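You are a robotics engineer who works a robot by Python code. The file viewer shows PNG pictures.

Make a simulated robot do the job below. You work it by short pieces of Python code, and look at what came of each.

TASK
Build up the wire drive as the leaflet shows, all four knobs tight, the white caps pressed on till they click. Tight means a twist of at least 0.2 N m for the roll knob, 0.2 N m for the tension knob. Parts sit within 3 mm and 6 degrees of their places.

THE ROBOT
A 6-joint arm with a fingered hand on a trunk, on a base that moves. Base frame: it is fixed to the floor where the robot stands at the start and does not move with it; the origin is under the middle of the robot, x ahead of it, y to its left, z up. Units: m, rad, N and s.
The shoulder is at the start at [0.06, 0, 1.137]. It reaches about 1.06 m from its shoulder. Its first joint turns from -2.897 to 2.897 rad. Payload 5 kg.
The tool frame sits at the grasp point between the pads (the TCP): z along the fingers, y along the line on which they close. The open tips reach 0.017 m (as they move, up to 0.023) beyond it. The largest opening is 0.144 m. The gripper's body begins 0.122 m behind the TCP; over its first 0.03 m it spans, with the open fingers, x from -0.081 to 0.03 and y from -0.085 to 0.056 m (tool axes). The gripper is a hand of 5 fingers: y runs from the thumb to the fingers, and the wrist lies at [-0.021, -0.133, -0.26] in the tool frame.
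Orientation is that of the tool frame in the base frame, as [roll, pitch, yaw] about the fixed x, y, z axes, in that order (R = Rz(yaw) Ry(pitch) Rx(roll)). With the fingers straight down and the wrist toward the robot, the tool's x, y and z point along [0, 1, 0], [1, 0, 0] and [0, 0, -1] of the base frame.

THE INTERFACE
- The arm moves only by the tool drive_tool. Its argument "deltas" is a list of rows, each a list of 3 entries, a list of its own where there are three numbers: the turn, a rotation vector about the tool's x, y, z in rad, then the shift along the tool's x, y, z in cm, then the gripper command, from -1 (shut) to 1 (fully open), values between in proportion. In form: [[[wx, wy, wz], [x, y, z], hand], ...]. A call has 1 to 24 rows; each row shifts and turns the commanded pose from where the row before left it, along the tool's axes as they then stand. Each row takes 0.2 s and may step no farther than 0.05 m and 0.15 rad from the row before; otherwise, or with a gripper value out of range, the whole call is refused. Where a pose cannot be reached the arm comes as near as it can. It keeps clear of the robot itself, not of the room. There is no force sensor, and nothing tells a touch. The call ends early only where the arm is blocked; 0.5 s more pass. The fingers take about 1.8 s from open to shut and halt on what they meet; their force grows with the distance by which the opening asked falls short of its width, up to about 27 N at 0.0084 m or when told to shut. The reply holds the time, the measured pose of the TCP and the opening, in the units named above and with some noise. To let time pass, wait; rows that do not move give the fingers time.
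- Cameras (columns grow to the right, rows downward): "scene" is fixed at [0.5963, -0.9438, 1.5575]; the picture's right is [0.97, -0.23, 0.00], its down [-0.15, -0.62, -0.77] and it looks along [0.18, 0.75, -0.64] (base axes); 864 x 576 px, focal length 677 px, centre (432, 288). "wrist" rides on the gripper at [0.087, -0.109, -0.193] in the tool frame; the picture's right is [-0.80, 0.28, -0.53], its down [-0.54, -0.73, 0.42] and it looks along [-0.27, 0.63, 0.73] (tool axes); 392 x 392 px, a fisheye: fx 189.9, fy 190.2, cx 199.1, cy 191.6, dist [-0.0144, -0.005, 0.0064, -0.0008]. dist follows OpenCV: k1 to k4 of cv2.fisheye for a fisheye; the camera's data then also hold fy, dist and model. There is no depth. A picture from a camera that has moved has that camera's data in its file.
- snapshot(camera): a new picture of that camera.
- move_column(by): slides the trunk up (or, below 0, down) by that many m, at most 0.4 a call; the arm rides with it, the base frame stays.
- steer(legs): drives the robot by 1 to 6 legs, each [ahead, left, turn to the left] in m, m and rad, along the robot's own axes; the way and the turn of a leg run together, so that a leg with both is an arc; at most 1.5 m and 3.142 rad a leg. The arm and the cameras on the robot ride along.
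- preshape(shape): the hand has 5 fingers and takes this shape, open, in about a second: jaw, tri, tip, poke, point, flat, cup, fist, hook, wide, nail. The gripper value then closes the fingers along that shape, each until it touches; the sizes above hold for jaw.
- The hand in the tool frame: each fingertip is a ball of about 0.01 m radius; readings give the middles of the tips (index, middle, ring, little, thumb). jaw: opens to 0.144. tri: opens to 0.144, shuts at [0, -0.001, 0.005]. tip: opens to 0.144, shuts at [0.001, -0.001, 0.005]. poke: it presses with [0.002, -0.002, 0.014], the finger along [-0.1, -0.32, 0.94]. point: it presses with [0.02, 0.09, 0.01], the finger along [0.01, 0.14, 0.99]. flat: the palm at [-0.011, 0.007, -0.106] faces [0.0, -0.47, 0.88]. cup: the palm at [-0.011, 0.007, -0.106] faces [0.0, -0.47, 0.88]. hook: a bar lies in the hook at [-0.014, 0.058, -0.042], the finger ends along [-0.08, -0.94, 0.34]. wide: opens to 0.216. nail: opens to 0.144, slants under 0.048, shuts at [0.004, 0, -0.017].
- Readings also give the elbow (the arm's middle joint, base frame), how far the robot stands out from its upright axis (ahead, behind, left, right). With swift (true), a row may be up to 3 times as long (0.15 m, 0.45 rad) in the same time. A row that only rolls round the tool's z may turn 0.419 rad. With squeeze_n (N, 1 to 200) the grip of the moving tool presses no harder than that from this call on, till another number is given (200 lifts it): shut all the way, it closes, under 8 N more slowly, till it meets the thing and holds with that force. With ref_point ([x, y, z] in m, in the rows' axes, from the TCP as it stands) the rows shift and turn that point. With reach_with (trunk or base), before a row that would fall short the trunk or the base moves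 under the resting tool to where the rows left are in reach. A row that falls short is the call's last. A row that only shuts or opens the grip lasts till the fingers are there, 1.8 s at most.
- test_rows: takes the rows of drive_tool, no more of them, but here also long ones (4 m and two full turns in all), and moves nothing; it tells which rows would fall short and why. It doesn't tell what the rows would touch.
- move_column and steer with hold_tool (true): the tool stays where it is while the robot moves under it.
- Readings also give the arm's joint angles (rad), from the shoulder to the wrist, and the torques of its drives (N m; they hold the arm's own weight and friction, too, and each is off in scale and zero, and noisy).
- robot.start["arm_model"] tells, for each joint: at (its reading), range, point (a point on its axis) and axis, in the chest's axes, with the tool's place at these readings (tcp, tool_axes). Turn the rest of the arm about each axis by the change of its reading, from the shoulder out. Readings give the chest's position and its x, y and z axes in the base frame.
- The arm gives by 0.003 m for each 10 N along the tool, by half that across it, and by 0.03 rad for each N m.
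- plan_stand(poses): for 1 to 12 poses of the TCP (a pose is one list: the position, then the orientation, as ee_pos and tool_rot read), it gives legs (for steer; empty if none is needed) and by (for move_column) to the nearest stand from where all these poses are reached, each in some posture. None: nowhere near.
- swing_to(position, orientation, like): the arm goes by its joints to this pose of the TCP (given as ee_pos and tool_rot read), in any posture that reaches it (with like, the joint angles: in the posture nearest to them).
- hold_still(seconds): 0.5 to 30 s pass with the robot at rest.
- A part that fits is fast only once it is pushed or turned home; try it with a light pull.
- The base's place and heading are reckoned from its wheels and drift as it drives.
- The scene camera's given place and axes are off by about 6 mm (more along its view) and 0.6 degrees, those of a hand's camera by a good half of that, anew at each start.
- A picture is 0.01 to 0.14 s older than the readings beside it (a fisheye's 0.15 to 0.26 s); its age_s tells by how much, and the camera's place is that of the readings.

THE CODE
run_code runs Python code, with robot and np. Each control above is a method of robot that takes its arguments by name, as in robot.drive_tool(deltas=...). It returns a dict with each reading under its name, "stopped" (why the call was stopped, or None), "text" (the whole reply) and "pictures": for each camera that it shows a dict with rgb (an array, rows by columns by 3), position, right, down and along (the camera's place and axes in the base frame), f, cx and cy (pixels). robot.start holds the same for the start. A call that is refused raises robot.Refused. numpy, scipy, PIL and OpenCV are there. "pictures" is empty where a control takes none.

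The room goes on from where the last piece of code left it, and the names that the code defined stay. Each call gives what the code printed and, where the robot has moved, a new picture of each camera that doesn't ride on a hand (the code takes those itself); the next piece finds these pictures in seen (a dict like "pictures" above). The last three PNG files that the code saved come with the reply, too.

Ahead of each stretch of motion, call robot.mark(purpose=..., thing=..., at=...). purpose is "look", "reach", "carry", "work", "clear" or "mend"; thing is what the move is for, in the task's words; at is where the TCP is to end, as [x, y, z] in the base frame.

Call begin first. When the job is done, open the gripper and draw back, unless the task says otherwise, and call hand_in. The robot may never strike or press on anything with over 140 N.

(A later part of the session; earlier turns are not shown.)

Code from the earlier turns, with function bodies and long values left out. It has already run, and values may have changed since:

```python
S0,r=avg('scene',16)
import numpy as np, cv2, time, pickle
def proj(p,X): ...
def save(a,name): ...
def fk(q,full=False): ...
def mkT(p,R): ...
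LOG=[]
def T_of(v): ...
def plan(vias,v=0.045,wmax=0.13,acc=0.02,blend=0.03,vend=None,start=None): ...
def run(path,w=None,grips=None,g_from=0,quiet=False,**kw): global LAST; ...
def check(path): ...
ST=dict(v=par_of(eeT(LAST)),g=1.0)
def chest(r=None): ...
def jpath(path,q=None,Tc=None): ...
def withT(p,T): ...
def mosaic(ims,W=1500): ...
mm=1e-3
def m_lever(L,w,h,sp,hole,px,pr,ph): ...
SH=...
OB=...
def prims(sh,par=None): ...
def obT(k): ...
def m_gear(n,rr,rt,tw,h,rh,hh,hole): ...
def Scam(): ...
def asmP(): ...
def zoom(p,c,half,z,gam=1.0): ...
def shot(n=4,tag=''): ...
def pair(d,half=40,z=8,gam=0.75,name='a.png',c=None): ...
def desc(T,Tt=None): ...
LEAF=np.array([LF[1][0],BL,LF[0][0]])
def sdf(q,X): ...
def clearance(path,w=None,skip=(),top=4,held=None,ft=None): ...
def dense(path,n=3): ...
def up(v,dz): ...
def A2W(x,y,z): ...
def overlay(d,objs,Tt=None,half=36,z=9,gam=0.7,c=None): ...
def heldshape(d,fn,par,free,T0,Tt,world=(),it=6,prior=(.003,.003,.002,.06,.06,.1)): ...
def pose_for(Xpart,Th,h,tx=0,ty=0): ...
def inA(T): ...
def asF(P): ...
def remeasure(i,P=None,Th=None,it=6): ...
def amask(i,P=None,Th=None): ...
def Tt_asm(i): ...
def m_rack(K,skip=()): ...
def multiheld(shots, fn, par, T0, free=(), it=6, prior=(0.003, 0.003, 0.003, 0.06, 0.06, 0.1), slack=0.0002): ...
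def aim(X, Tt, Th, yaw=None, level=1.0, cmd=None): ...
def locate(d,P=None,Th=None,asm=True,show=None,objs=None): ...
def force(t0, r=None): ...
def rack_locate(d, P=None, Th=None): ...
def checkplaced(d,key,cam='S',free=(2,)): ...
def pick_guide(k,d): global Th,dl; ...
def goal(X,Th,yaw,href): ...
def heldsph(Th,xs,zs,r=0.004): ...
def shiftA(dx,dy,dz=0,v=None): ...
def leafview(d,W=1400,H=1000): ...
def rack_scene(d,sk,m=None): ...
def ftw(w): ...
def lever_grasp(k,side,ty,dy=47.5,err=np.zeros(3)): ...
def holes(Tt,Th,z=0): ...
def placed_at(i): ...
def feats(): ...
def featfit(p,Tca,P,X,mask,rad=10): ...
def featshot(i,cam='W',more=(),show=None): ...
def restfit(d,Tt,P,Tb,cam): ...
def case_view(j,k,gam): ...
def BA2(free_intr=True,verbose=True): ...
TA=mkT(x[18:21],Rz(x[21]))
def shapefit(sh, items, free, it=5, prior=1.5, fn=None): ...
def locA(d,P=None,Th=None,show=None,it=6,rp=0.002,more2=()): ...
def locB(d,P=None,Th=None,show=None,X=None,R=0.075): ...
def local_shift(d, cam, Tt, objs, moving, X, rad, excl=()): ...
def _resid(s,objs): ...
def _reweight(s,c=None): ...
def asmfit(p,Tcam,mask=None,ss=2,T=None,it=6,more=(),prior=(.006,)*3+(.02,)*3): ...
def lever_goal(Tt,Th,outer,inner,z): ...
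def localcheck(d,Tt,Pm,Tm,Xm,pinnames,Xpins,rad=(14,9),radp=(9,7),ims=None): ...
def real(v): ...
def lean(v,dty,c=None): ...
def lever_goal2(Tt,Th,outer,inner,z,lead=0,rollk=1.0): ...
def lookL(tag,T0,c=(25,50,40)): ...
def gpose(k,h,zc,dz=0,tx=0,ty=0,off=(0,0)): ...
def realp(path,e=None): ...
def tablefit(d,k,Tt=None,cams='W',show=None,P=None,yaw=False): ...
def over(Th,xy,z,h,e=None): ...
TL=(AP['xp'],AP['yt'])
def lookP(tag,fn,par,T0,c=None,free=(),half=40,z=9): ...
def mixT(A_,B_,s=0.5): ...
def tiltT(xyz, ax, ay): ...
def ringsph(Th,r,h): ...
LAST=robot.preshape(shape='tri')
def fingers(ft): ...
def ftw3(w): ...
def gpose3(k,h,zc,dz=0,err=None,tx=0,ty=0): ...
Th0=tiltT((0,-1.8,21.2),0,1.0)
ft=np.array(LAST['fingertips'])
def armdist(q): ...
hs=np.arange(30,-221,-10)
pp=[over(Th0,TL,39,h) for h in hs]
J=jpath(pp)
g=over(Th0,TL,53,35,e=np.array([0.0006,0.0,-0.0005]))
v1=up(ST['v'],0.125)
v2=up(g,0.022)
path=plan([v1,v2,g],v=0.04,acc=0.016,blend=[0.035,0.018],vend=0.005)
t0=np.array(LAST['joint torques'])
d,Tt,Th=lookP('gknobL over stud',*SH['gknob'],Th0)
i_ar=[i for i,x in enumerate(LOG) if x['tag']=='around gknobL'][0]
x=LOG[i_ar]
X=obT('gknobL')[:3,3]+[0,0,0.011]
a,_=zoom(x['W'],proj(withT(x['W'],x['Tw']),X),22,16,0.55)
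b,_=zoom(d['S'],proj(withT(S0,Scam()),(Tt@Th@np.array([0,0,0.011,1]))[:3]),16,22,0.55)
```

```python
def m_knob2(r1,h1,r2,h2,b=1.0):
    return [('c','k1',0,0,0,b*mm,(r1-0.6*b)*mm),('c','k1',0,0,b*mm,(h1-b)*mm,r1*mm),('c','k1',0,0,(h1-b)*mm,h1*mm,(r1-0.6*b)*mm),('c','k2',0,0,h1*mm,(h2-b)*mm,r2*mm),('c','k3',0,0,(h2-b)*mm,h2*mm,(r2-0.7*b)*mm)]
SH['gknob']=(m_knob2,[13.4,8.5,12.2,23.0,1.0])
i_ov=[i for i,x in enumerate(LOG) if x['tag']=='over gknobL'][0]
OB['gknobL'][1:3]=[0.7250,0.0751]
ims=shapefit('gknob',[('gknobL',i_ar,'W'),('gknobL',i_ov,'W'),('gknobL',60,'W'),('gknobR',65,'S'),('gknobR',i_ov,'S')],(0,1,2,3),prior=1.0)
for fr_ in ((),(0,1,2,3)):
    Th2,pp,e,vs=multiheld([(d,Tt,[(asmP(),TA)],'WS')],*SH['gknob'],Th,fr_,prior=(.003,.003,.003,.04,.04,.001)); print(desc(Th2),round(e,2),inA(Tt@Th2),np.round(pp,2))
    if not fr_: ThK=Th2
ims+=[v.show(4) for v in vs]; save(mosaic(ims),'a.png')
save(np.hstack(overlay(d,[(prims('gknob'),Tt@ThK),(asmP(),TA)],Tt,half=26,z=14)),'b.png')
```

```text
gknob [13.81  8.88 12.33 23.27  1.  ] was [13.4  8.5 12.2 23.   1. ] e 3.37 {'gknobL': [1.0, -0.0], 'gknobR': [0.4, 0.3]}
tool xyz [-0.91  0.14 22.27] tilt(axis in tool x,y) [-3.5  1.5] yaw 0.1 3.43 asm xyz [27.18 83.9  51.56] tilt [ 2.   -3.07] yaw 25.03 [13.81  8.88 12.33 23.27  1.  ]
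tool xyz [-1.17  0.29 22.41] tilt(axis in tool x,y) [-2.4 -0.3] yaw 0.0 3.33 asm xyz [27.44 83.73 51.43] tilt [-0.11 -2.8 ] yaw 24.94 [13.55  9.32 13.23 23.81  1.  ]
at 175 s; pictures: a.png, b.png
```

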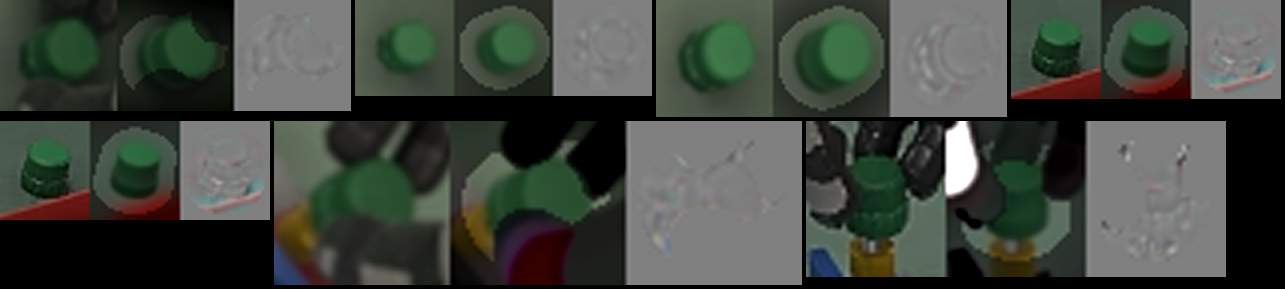

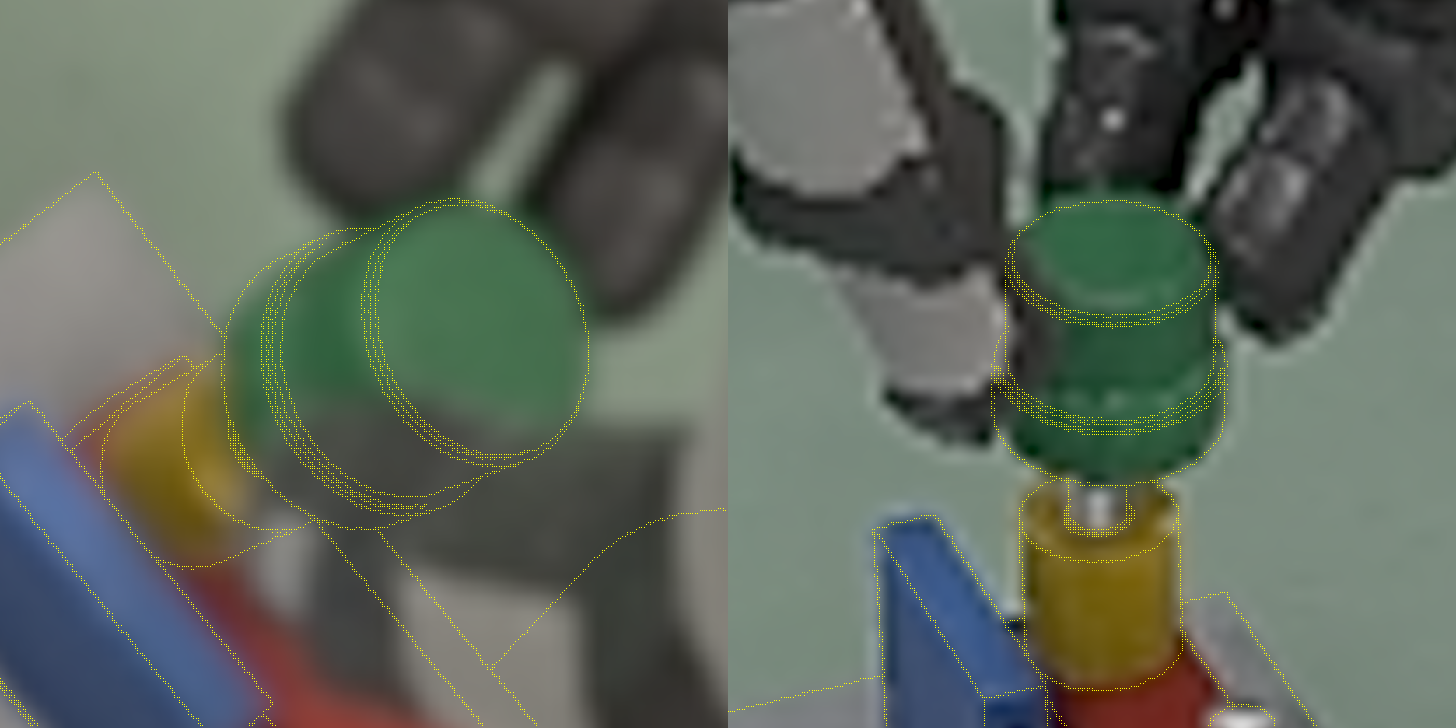

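```python
SH['gknob']=(m_knob2,[13.7,9.0,12.5,23.3,1.0])
ThK=mixT(mixT(ThK,Th2,0.5),Th,0.2); print(desc(ThK),inA(Tt@ThK))
a1=aim(A2W(25.4,83.5,50.8),Tt,ThK,level=0.8); g=shiftA(0,0,-5.3,a1); print(np.degrees(a1[3:]),(a1-ST['v'])[:3]*1000)
robot.mark(purpose='carry',thing='left green tension knob',at=g[:3].tolist())
run([a1,shiftA(0,0,-1.2,a1),shiftA(0,0,-3.2,a1),g],squeeze_n=16); print(force(t0))
def lookP(tag,fn,par,T0,c=None,free=(),half=36,z=10,rot=.04):
    P=fn(*par); d=shot(4,tag); Tt=locB(d,P,T0)
    Th,pp,e,vs=multiheld([(d,Tt,[(asmP(),TA)],'WS')],fn,par,T0,free,prior=(.003,.003,.003,rot,rot,.1 if fn in(m_gear,m_lever) else .001))
    print(desc(Th),'e %.2f'%e); print(inA(Tt@Th),np.round(pp,2) if free else '')
    o=overlay(d,[(fn(*pp),Tt@Th),(asmP(),TA)],Tt,half=half,z=z,c=c); a,b,_,_=pair(d,half=half,z=z,c=c,name=None)
    save(np.vstack([np.hstack(o),np.hstack([a,b])]),'b.png'); return d,Tt,Th
d,Tt,Th=lookP('gknobL on stud',*SH['gknob'],ThK)
```

```text
tool xyz [-1.    0.44 22.43] tilt(axis in tool x,y) [-2.6  0.3] yaw 0.0 asm xyz [27.5  83.95 51.4 ] tilt [ 0.5  -2.78] yaw 24.96
[35.0109 -0.4256 -2.1816] [-2.3084  0.0532 -0.6399]
t=175.8 pos=[ 0.7407 -0.0094  0.9414] h=34.7 tilt=(-0.32,-2.18) err_mm=[-0.1  0.2 -0. ] err_h=-0.28 w=0.0160 idx=[0.0127 0.0146 0.005 ] th=[ 0.0005 -0.0196  0.0034] stop=None
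[ 2.1  3.3 -0.9]
vs cmd (mm,mrad): vis [ 0.9  0.2 -0.3  0.9 -0.4 -0.5] ee [-0.1  0.2 -0.  -4.9  1.8  0.1] cam [-0.5  0.8  1.  -1.   0.1 -0.2]
inner shift [-0.08 -0.34] tool moves by [-0.08 -0.34 -0.03] n 1630
tool xyz [-0.63 -0.41 22.  ] tilt(axis in tool x,y) [-2.4  1.3] yaw 0.1 e 3.60
asm xyz [24.88 82.9  46.47] tilt [0.82 0.15] yaw 25.04
at 176 s; pictures: scene, b.png
```

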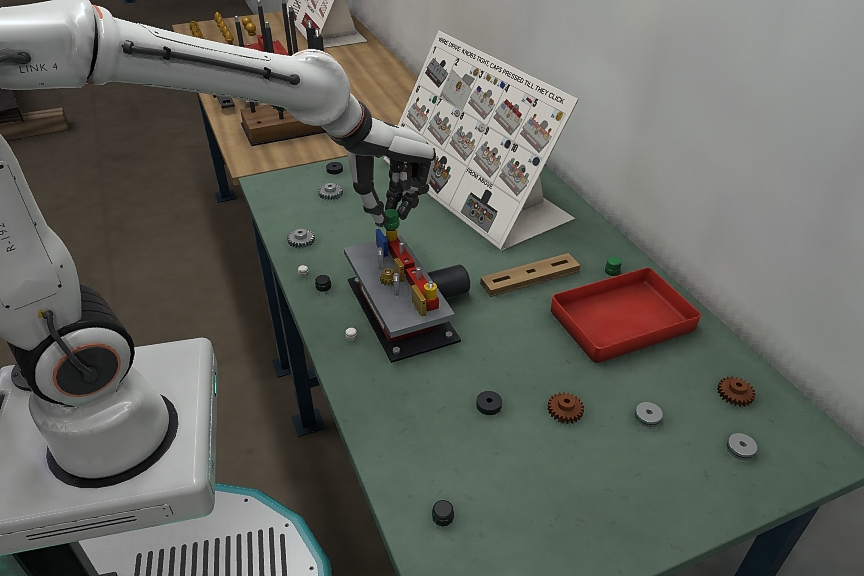

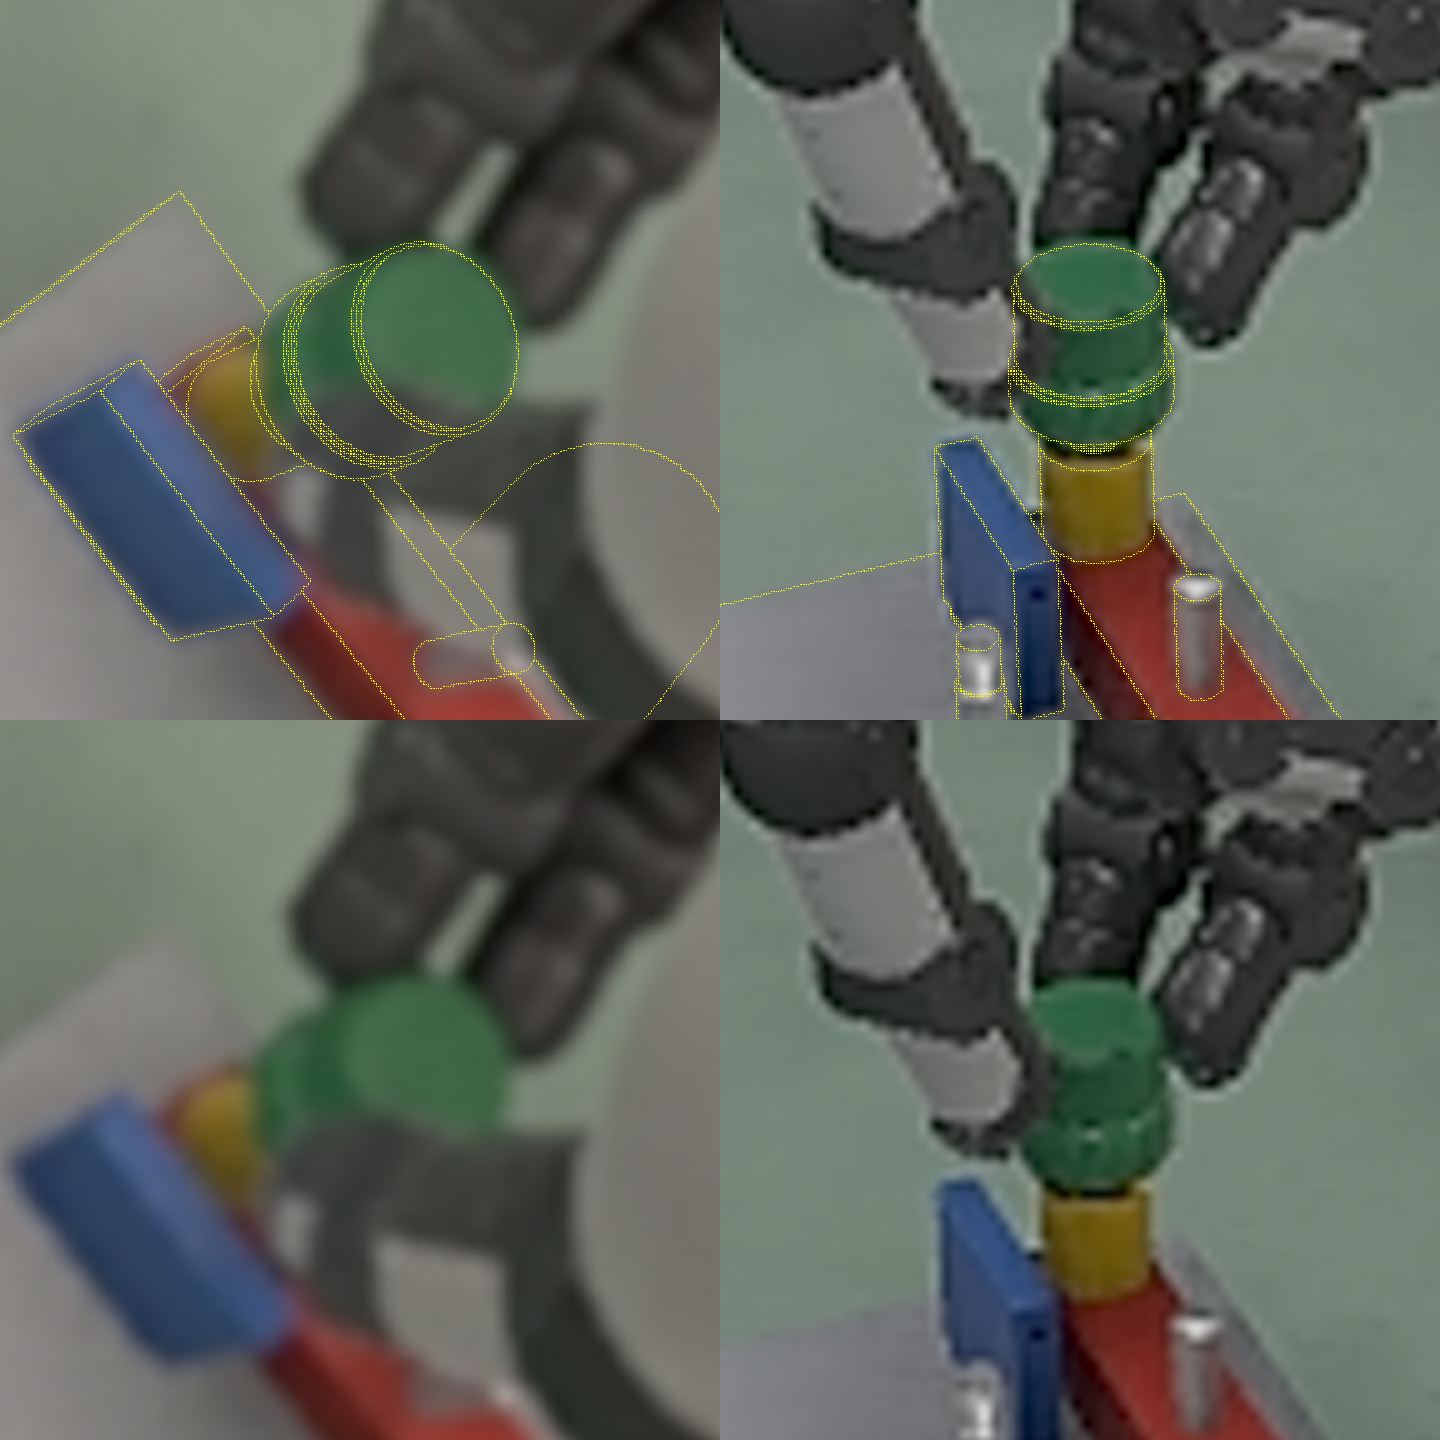

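```python
t1=np.array(LAST['joint torques']); Th_1=Th
g=shiftA(0.3,0.3,-5)
robot.mark(purpose='carry',thing='left green tension knob',at=g[:3].tolist())
run([shiftA(0.3,0.3,-1.7),shiftA(0.3,0.3,-3.4),g],squeeze_n=16); print(force(t1))
d,Tt,Th=lookP('gknobL on stud 2',*SH['gknob'],ThK)
```

```text
t=176.5 pos=[ 0.7423 -0.008   0.9397] h=34.8 tilt=(-0.44,-2.06) err_mm=[1.3 1.2 3.3] err_h=-0.22 w=0.0166 idx=[0.0127 0.0146 0.005 ] th=[ 0.0005 -0.0196  0.0034] stop=None
[-3.2 -2.1  8.1]
vs cmd (mm,mrad): vis [ 0.8 -0.1  2.8  0.1 -1.1  0.7] ee [ 1.3  1.2  3.3 -3.9 -0.2  2.1] cam [-1.3  0.9  3.9 -1.9 -1.4 -0.3]
inner shift [-0.08 -0.34] tool moves by [-0.09 -0.33 -0.04] n 1602
tool xyz [-0.29  0.08 20.59] tilt(axis in tool x,y) [-3.2 -0.4] yaw -0.0 e 3.46
asm xyz [25.23 83.47 45.97] tilt [-0.33 -1.31] yaw 24.98
at 176 s; pictures: scene, b.png
```

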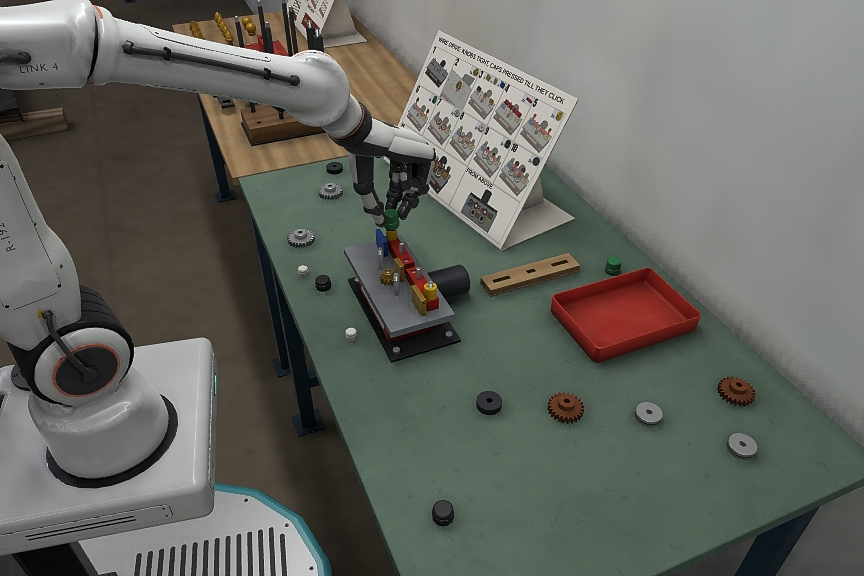

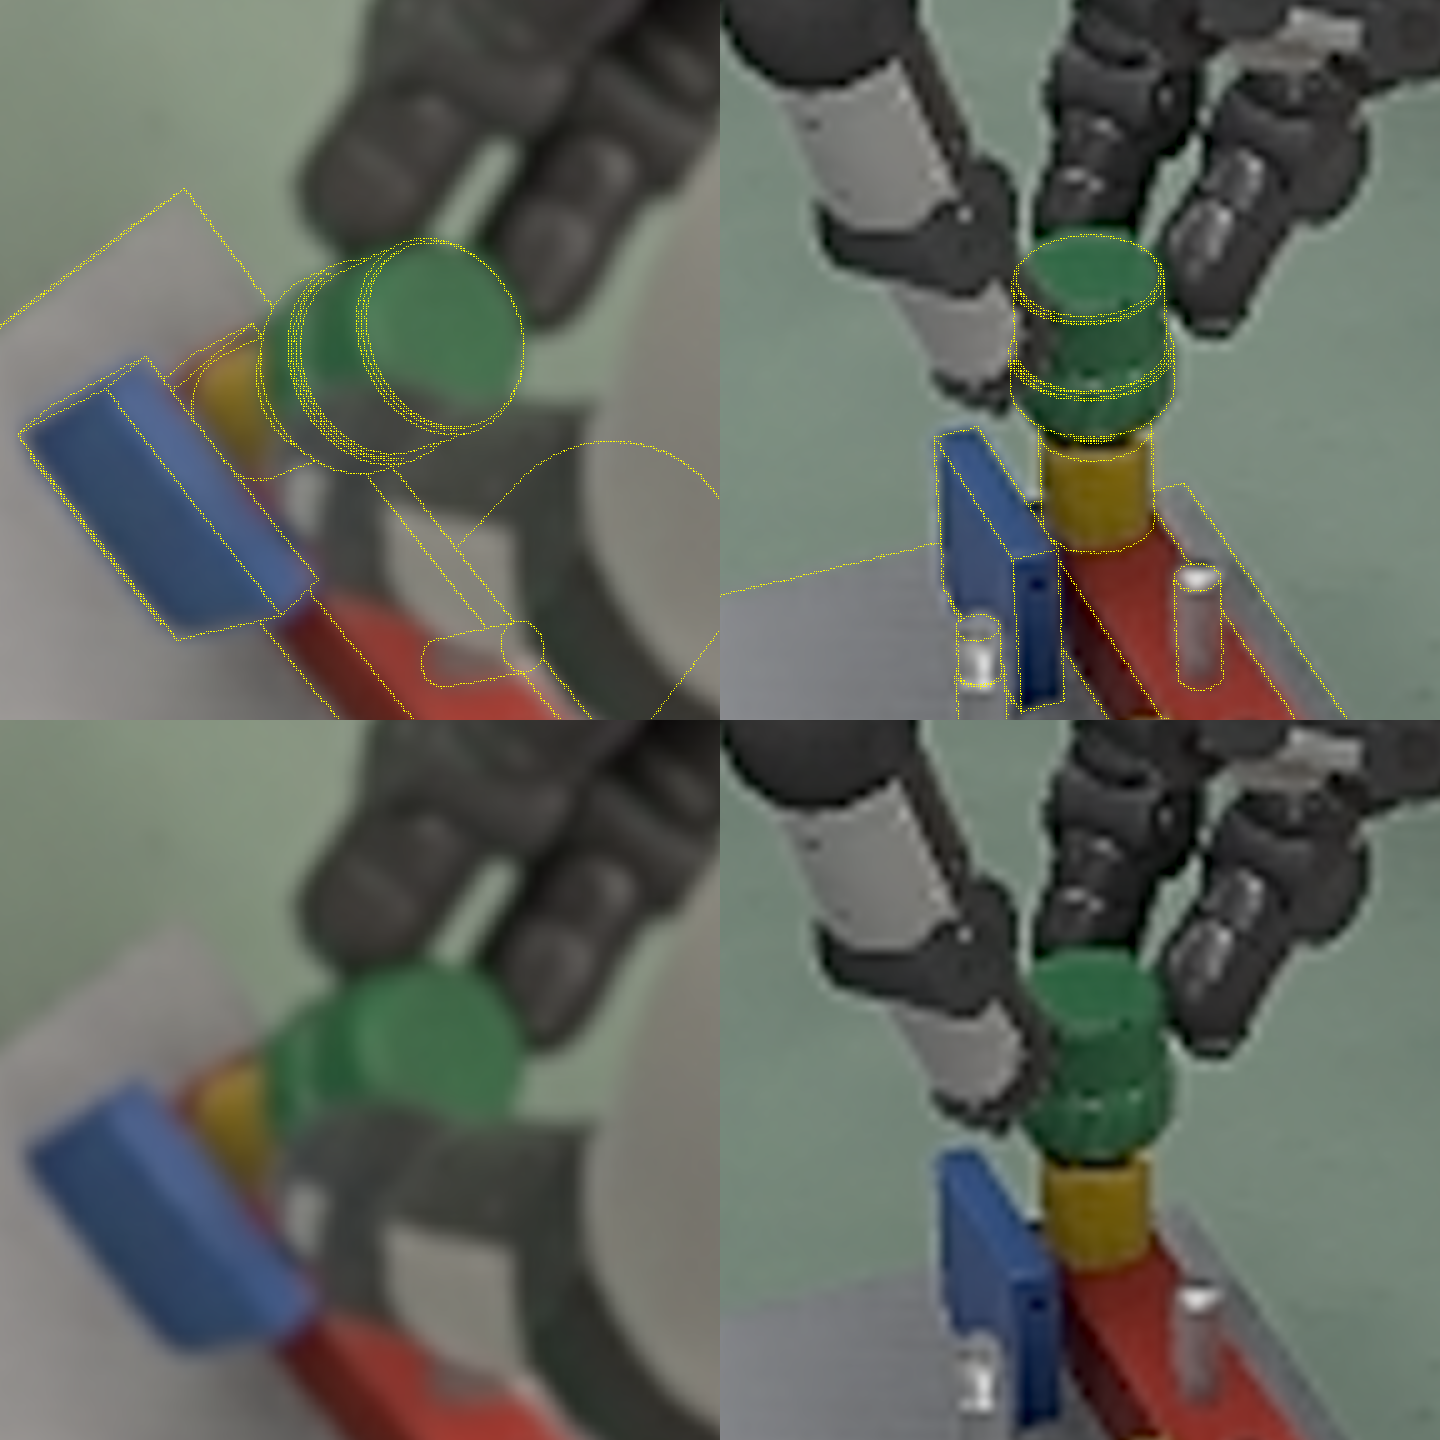

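```python
def spin(v,c,dh,dz=0):
    T=T_of(v); X=(T@np.r_[c,1])[:3]; o=np.array(v,float); o[3]+=np.radians(dh); o[:3]=X-T_of(o)[:3,:3]@np.array(c)+[0,0,dz*mm]; return o
def spinpath(h1,c,dz=0,dq=0.17,dmax=0.14,v0=None,ease=(0.45,0.8)):
    v0=ST['v'].copy() if v0 is None else v0; H=h1-np.degrees(v0[3]); s=np.linspace(0,1,int(abs(H)/2)+2); pp=[spin(v0,c,H*a,dz*a) for a in s]; J=jpath(pp)
    cost=np.r_[0,np.cumsum(np.maximum(np.abs(np.diff(J[:,:7],axis=0)).max(1)/dq,np.radians(abs(H))*np.diff(s)/dmax))]
    n=2
    while True:
        sp=np.ones(n)
        for j,e in enumerate(ease):
            if j<n: sp[j]=min(sp[j],e); sp[n-1-j]=min(sp[n-1-j],e)
        if sp.sum()>=cost[-1]: break
        n+=1
    a=np.interp(np.cumsum(sp)/sp.sum()*cost[-1],cost,s); return [spin(v0,c,H*x,dz*x) for x in a]
ck=np.array([-0.0006,0.0001,0.021])
for h1 in (-130,-150,-170,-190):
    p=spinpath(h1,ck); print(h1,len(p),check(p)[:400])
```

```text
-130 26 every row is in reach
fingertips at the last pose, as now bent (base frame): [[0.744, -0.03, 0.931], [0.722, -0.016, 0.932], [0.723, 0.016, 1.031], [0.712, 0.027, 1.038], [0.757, 0.004, 0.932]]
-150 28 every row is in reach
fingertips at the last pose, as now bent (base frame): [[0.736, -0.029, 0.931], [0.721, -0.009, 0.932], [0.733, 0.021, 1.031], [0.727, 0.035, 1.038], [0.761, -0.002, 0.932]]
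-170 31 every row is in reach
fingertips at the last pose, as now bent (base frame): [[0.73, -0.026, 0.931], [0.723, -0.002, 0.932], [0.744, 0.022, 1.031], [0.743, 0.038, 1.038], [0.762, -0.008, 0.932]]
-190 33 every row is in reach
fingertips at the last pose, as now bent (base frame): [[0.725, -0.021, 0.931], [0.727, 0.004, 0.932], [0.754, 0.02, 1.031], [0.759, 0.035, 1.038], [0.762, -0.015, 0.932]]
at 176 s; pictures: scene
```

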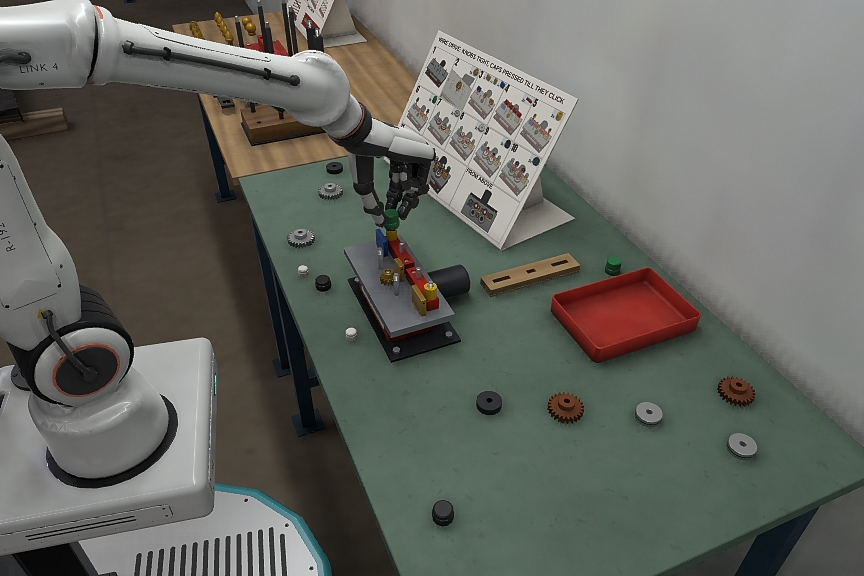

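```python
Th_2=Th; p=spinpath(-65,ck)
robot.mark(purpose='work',thing='left green tension knob',at=p[-1][:3].tolist())
run(p,squeeze_n=16); print(LAST['fingertips'])
d,Tt,Th=lookP('gknobL turned 100',*SH['gknob'],Th_2)
```

```text
t=180.2 pos=[ 0.7443 -0.0083  0.9398] h=-65.2 tilt=(-0.26,-1.95) err_mm=[1.1 1.1 3.4] err_h=-0.19 w=0.0166 idx=[0.0117 0.0152 0.0051] th=[ 0.0005 -0.0196  0.0034] stop=None
[[0.0117, 0.0152, 0.0051], [-0.0129, 0.0169, 0.0045], [-0.0358, -0.0063, -0.0926], [-0.0522, -0.008, -0.0997], [0.0005, -0.0196, 0.0034]]
vs cmd (mm,mrad): vis [ 1.6  0.1  3.6  3.8  0.8 -0.1] ee [ 1.1  1.1  3.4 -3.3  2.8  4.1] cam [ 1.2  2.2  3.6 -3.2  0.1  3.4]
inner shift [-0.12 -0.9 ] tool moves by [-0.79  0.43 -0.14] n 667
tool xyz [-1.04  1.56 22.06] tilt(axis in tool x,y) [-3.3 -1.2] yaw -0.1 e 3.76
asm xyz [25.58 82.58 45.25] tilt [-1.52  1.21] yaw -74.84
at 180 s; pictures: scene, b.png
```

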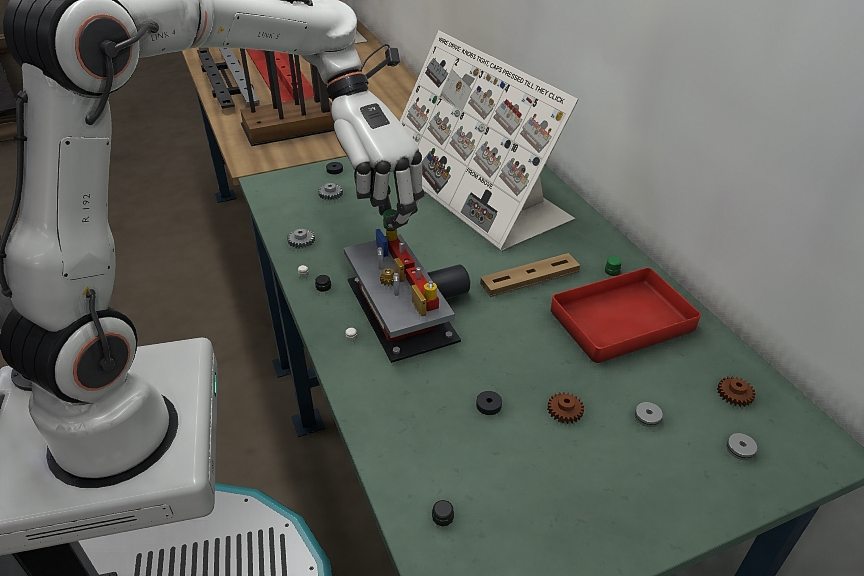

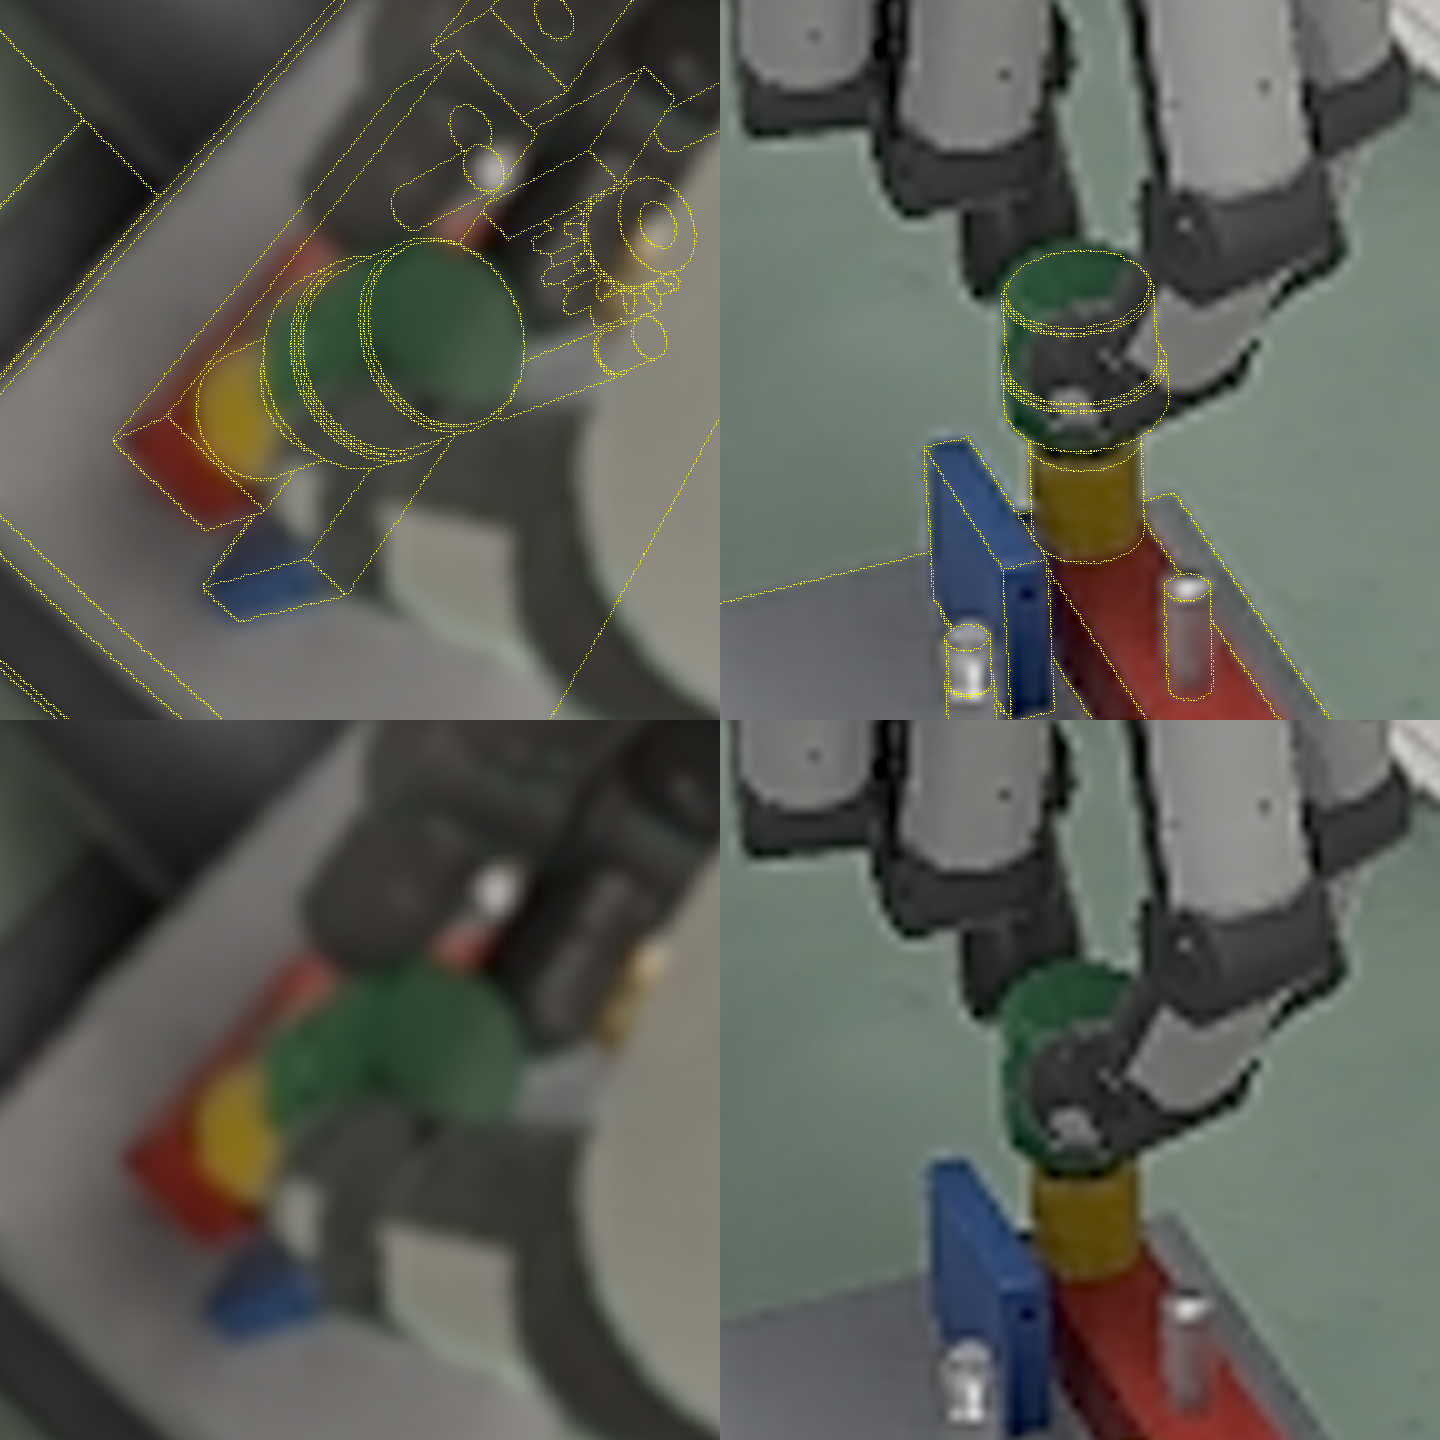

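```python
uv=proj(withT(S0,Scam()),A2W(25.2,83.4,50))
ims=[zoom(LOG[j]['S'],uv,15,16,0.6)[0] for j in (-3,-2,-1)]
for a in ims:
    for y in range(0,480,48): cv2.line(a,(0,y),(12,y),(255,255,0),1); cv2.line(a,(467,y),(479,y),(255,255,0),1)
save(np.hstack(ims),'a.png')
u0=int(round(uv[0])); v0=int(round(uv[1]))
for j in (-3,-2,-1):
    im=LOG[j]['S']['rgb']; print(np.round((im[v0-15:v0+14,u0-2:u0+1,0]-im[v0-15:v0+14,u0-2:u0+1,1]).mean(1)).astype(int)); print(np.round(im[v0-15:v0+14,u0-2:u0+1,1].mean(1)).astype(int))
```

```text
[-15 -33 -43 -45 -45 -45 -44 -41 -35 -31 -30 -29 -29 -30 -29 -29 -30 -32 -32 -31 -28 -18  -2  12  18  19  19  18  18]
[26 75 74 70 72 71 72 71 77 61 43 44 46 46 44 44 80 52 50 50 48 46 13 76 63 58 60 59 59]
[-15 -33 -44 -46 -46 -46 -45 -42 -35 -31 -29 -28 -27 -27 -26 -26 -27 -29 -30 -28 -25 -15   0  13  19  20  20  19  18]
[25 77 76 71 73 72 74 72 81 64 44 44 46 46 44 45 79 51 49 49 46 44 13 77 62 58 61 57 59]
[ -9 -17 -24 -26 -27 -26 -22 -14  -6  -1   0   0   0   0   0   0   0   0   0  -2  -7  -9  -2   8  14  16  15  16  15]
[35 42 43 47 47 45 43 54 48 31 33 29 29 29 26 25 80 84 79 48 26 33 16 47 51 47 48 47 48]
at 180 s; pictures: a.png
```

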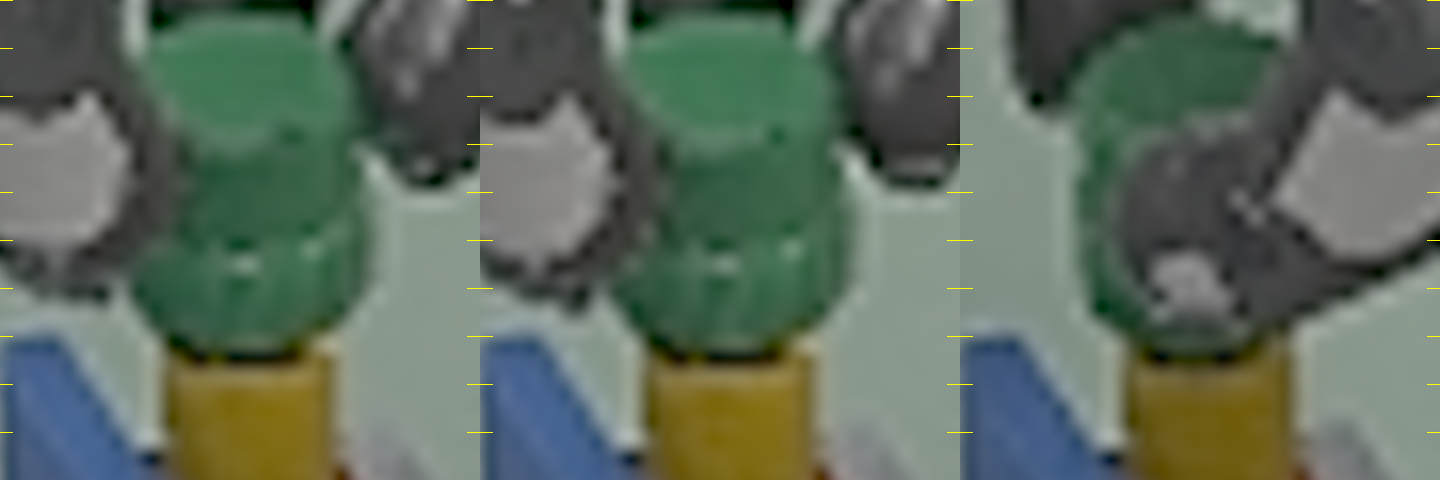

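```python
Th_3=Th; p=spinpath(-185,np.array([-0.0007,0.0004,0.021]))
robot.mark(purpose='work',thing='left green tension knob',at=p[-1][:3].tolist())
run(p,squeeze_n=16); print(LAST['fingertips'],LAST['joint angles'])
d,Tt,Th=lookP('gknobL turned 220',*SH['gknob'],Th_2)
ims=[zoom(LOG[j]['S'],uv,15,16,0.6)[0] for j in (-3,-2,-1)]
for a in ims:
    for y in range(0,480,48): cv2.line(a,(0,y),(12,y),(255,255,0),1); cv2.line(a,(467,y),(479,y),(255,255,0),1)
save(np.hstack(ims),'a.png')
```

```text
t=183.8 pos=[ 0.7435 -0.0117  0.9395] h=-185.1 tilt=(-0.32,-1.72) err_mm=[1.  0.4 3.1] err_h=-0.11 w=0.0185 idx=[0.0126 0.0143 0.0048] th=[-0.0007 -0.0198  0.0045] stop=None
[[0.0126, 0.0143, 0.0048], [-0.0122, 0.0168, 0.0035], [-0.0358, -0.0063, -0.0926], [-0.0522, -0.008, -0.0997], [-0.0007, -0.0198, 0.0045]] [-0.421, 0.564, 0.0, 1.239, -0.599, 2.438, 2.712]
vs cmd (mm,mrad): vis [ 1.9 -0.5  3.5  5.4  1.2 -0.8] ee [ 1.   0.4  3.1 -1.9  1.8  8.1] cam [ 1.9  0.9  3.6 -1.1  0.8  4.3]
inner shift [ 0.09 -0.11] tool moves by [ 0.12 -0.03 -0.07] n 2119
tool xyz [-0.76  2.16 21.22] tilt(axis in tool x,y) [-3.8 -2. ] yaw -0.1 e 3.43
asm xyz [25.04 83.05 46.03] tilt [2.64 0.92] yaw 165.24
at 184 s; pictures: scene, b.png, a.png
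```

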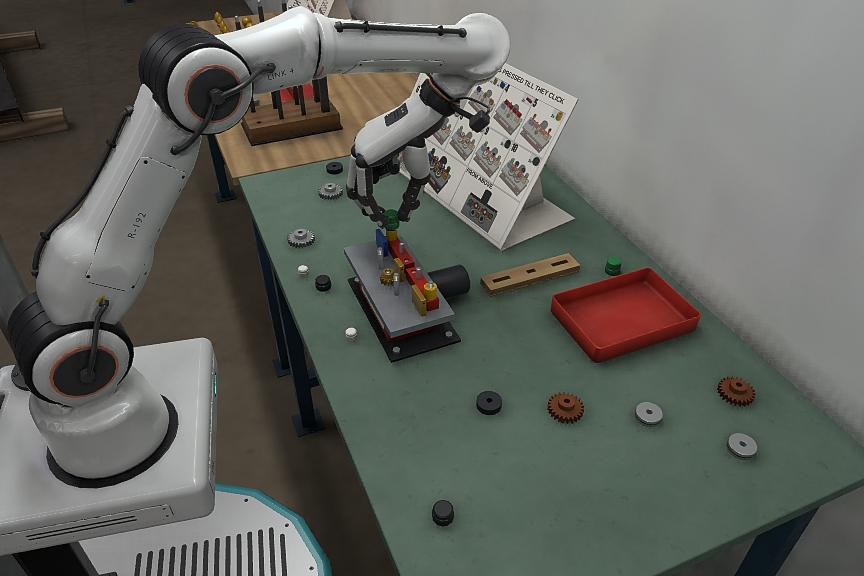

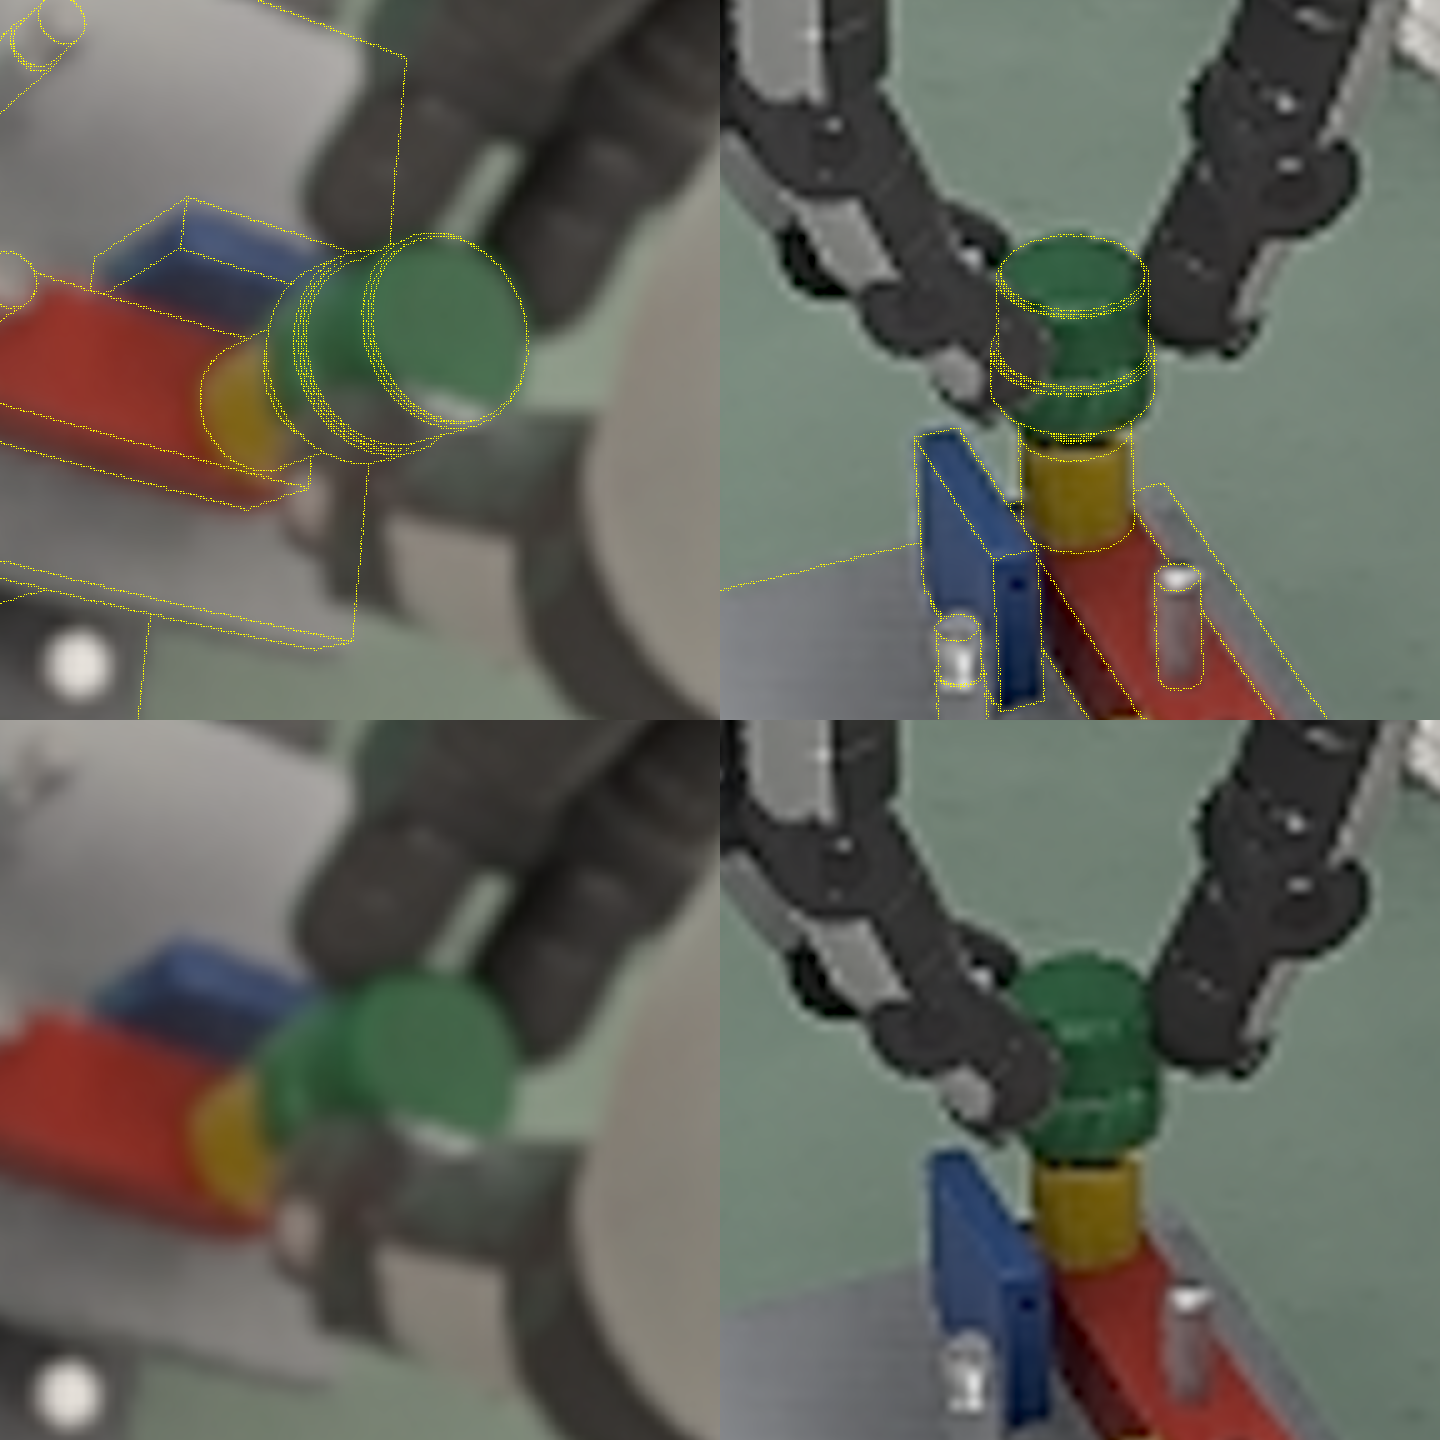

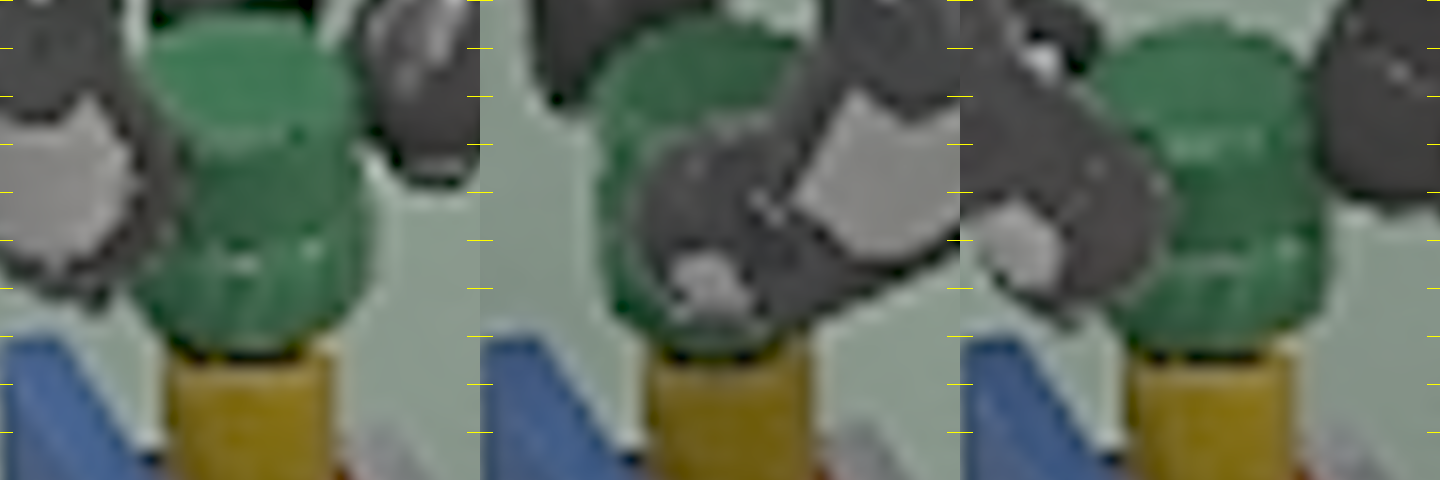

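```python
t2=np.array(LAST['joint torques']); Th_4=Th
g=up(ST['v'],0.0075)
robot.mark(purpose='work',thing='left green tension knob',at=g[:3].tolist())
run([up(ST['v'],0.003),up(ST['v'],0.0055),g],squeeze_n=16); print(force(t2),LAST['fingertips'])
d,Tt,Th=lookP('gknobL pulled',*SH['gknob'],Th_4)
def strip(js,X,name='a.png',half=15,z=16):
    uv=proj(withT(S0,Scam()),X); ims=[zoom(LOG[j]['S'],uv,half,z,0.6)[0] for j in js]
    for a in ims:
        for y in range(0,a.shape[0],3*z): cv2.line(a,(0,y),(12,y),(255,255,0),1); cv2.line(a,(a.shape[1]-13,y),(a.shape[1]-1,y),(255,255,0),1)
    save(np.hstack(ims),name)
strip((-4,-2,-1),A2W(25.2,83.4,50))
```

```text
t=184.6 pos=[ 0.7437 -0.011   0.9406] h=-184.9 tilt=(-0.26,-2.06) err_mm=[ 1.2  1.1 -3.3] err_h=0.12 w=0.0154 idx=[0.0126 0.0149 0.0047] th=[-0.0007 -0.0198  0.0045] stop=None
[ -1.3   1.4 -16. ] [[0.0126, 0.0149, 0.0047], [-0.0133, 0.0178, 0.005], [-0.0358, -0.0063, -0.0926], [-0.0522, -0.008, -0.0997], [-0.0007, -0.0198, 0.0045]]
vs cmd (mm,mrad): vis [ 0.7  0.3 -3.7  3.4  0.9 -0.1] ee [ 1.2  1.1 -3.3  2.1  2.8  2.1] cam [ 3.4  0.9 -4.1  1.9  1.2  2.1]
inner shift [0.37 0.28] tool moves by [-0.16 -0.41 -0.13] n 2151
tool xyz [-0.87  0.37 21.5 ] tilt(axis in tool x,y) [-2.2  1.5] yaw 0.1 e 3.57
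asm xyz [25.35 83.43 46.05] tilt [-1.09  0.31] yaw 165.18
at 185 s; pictures: scene, b.png, a.png
```

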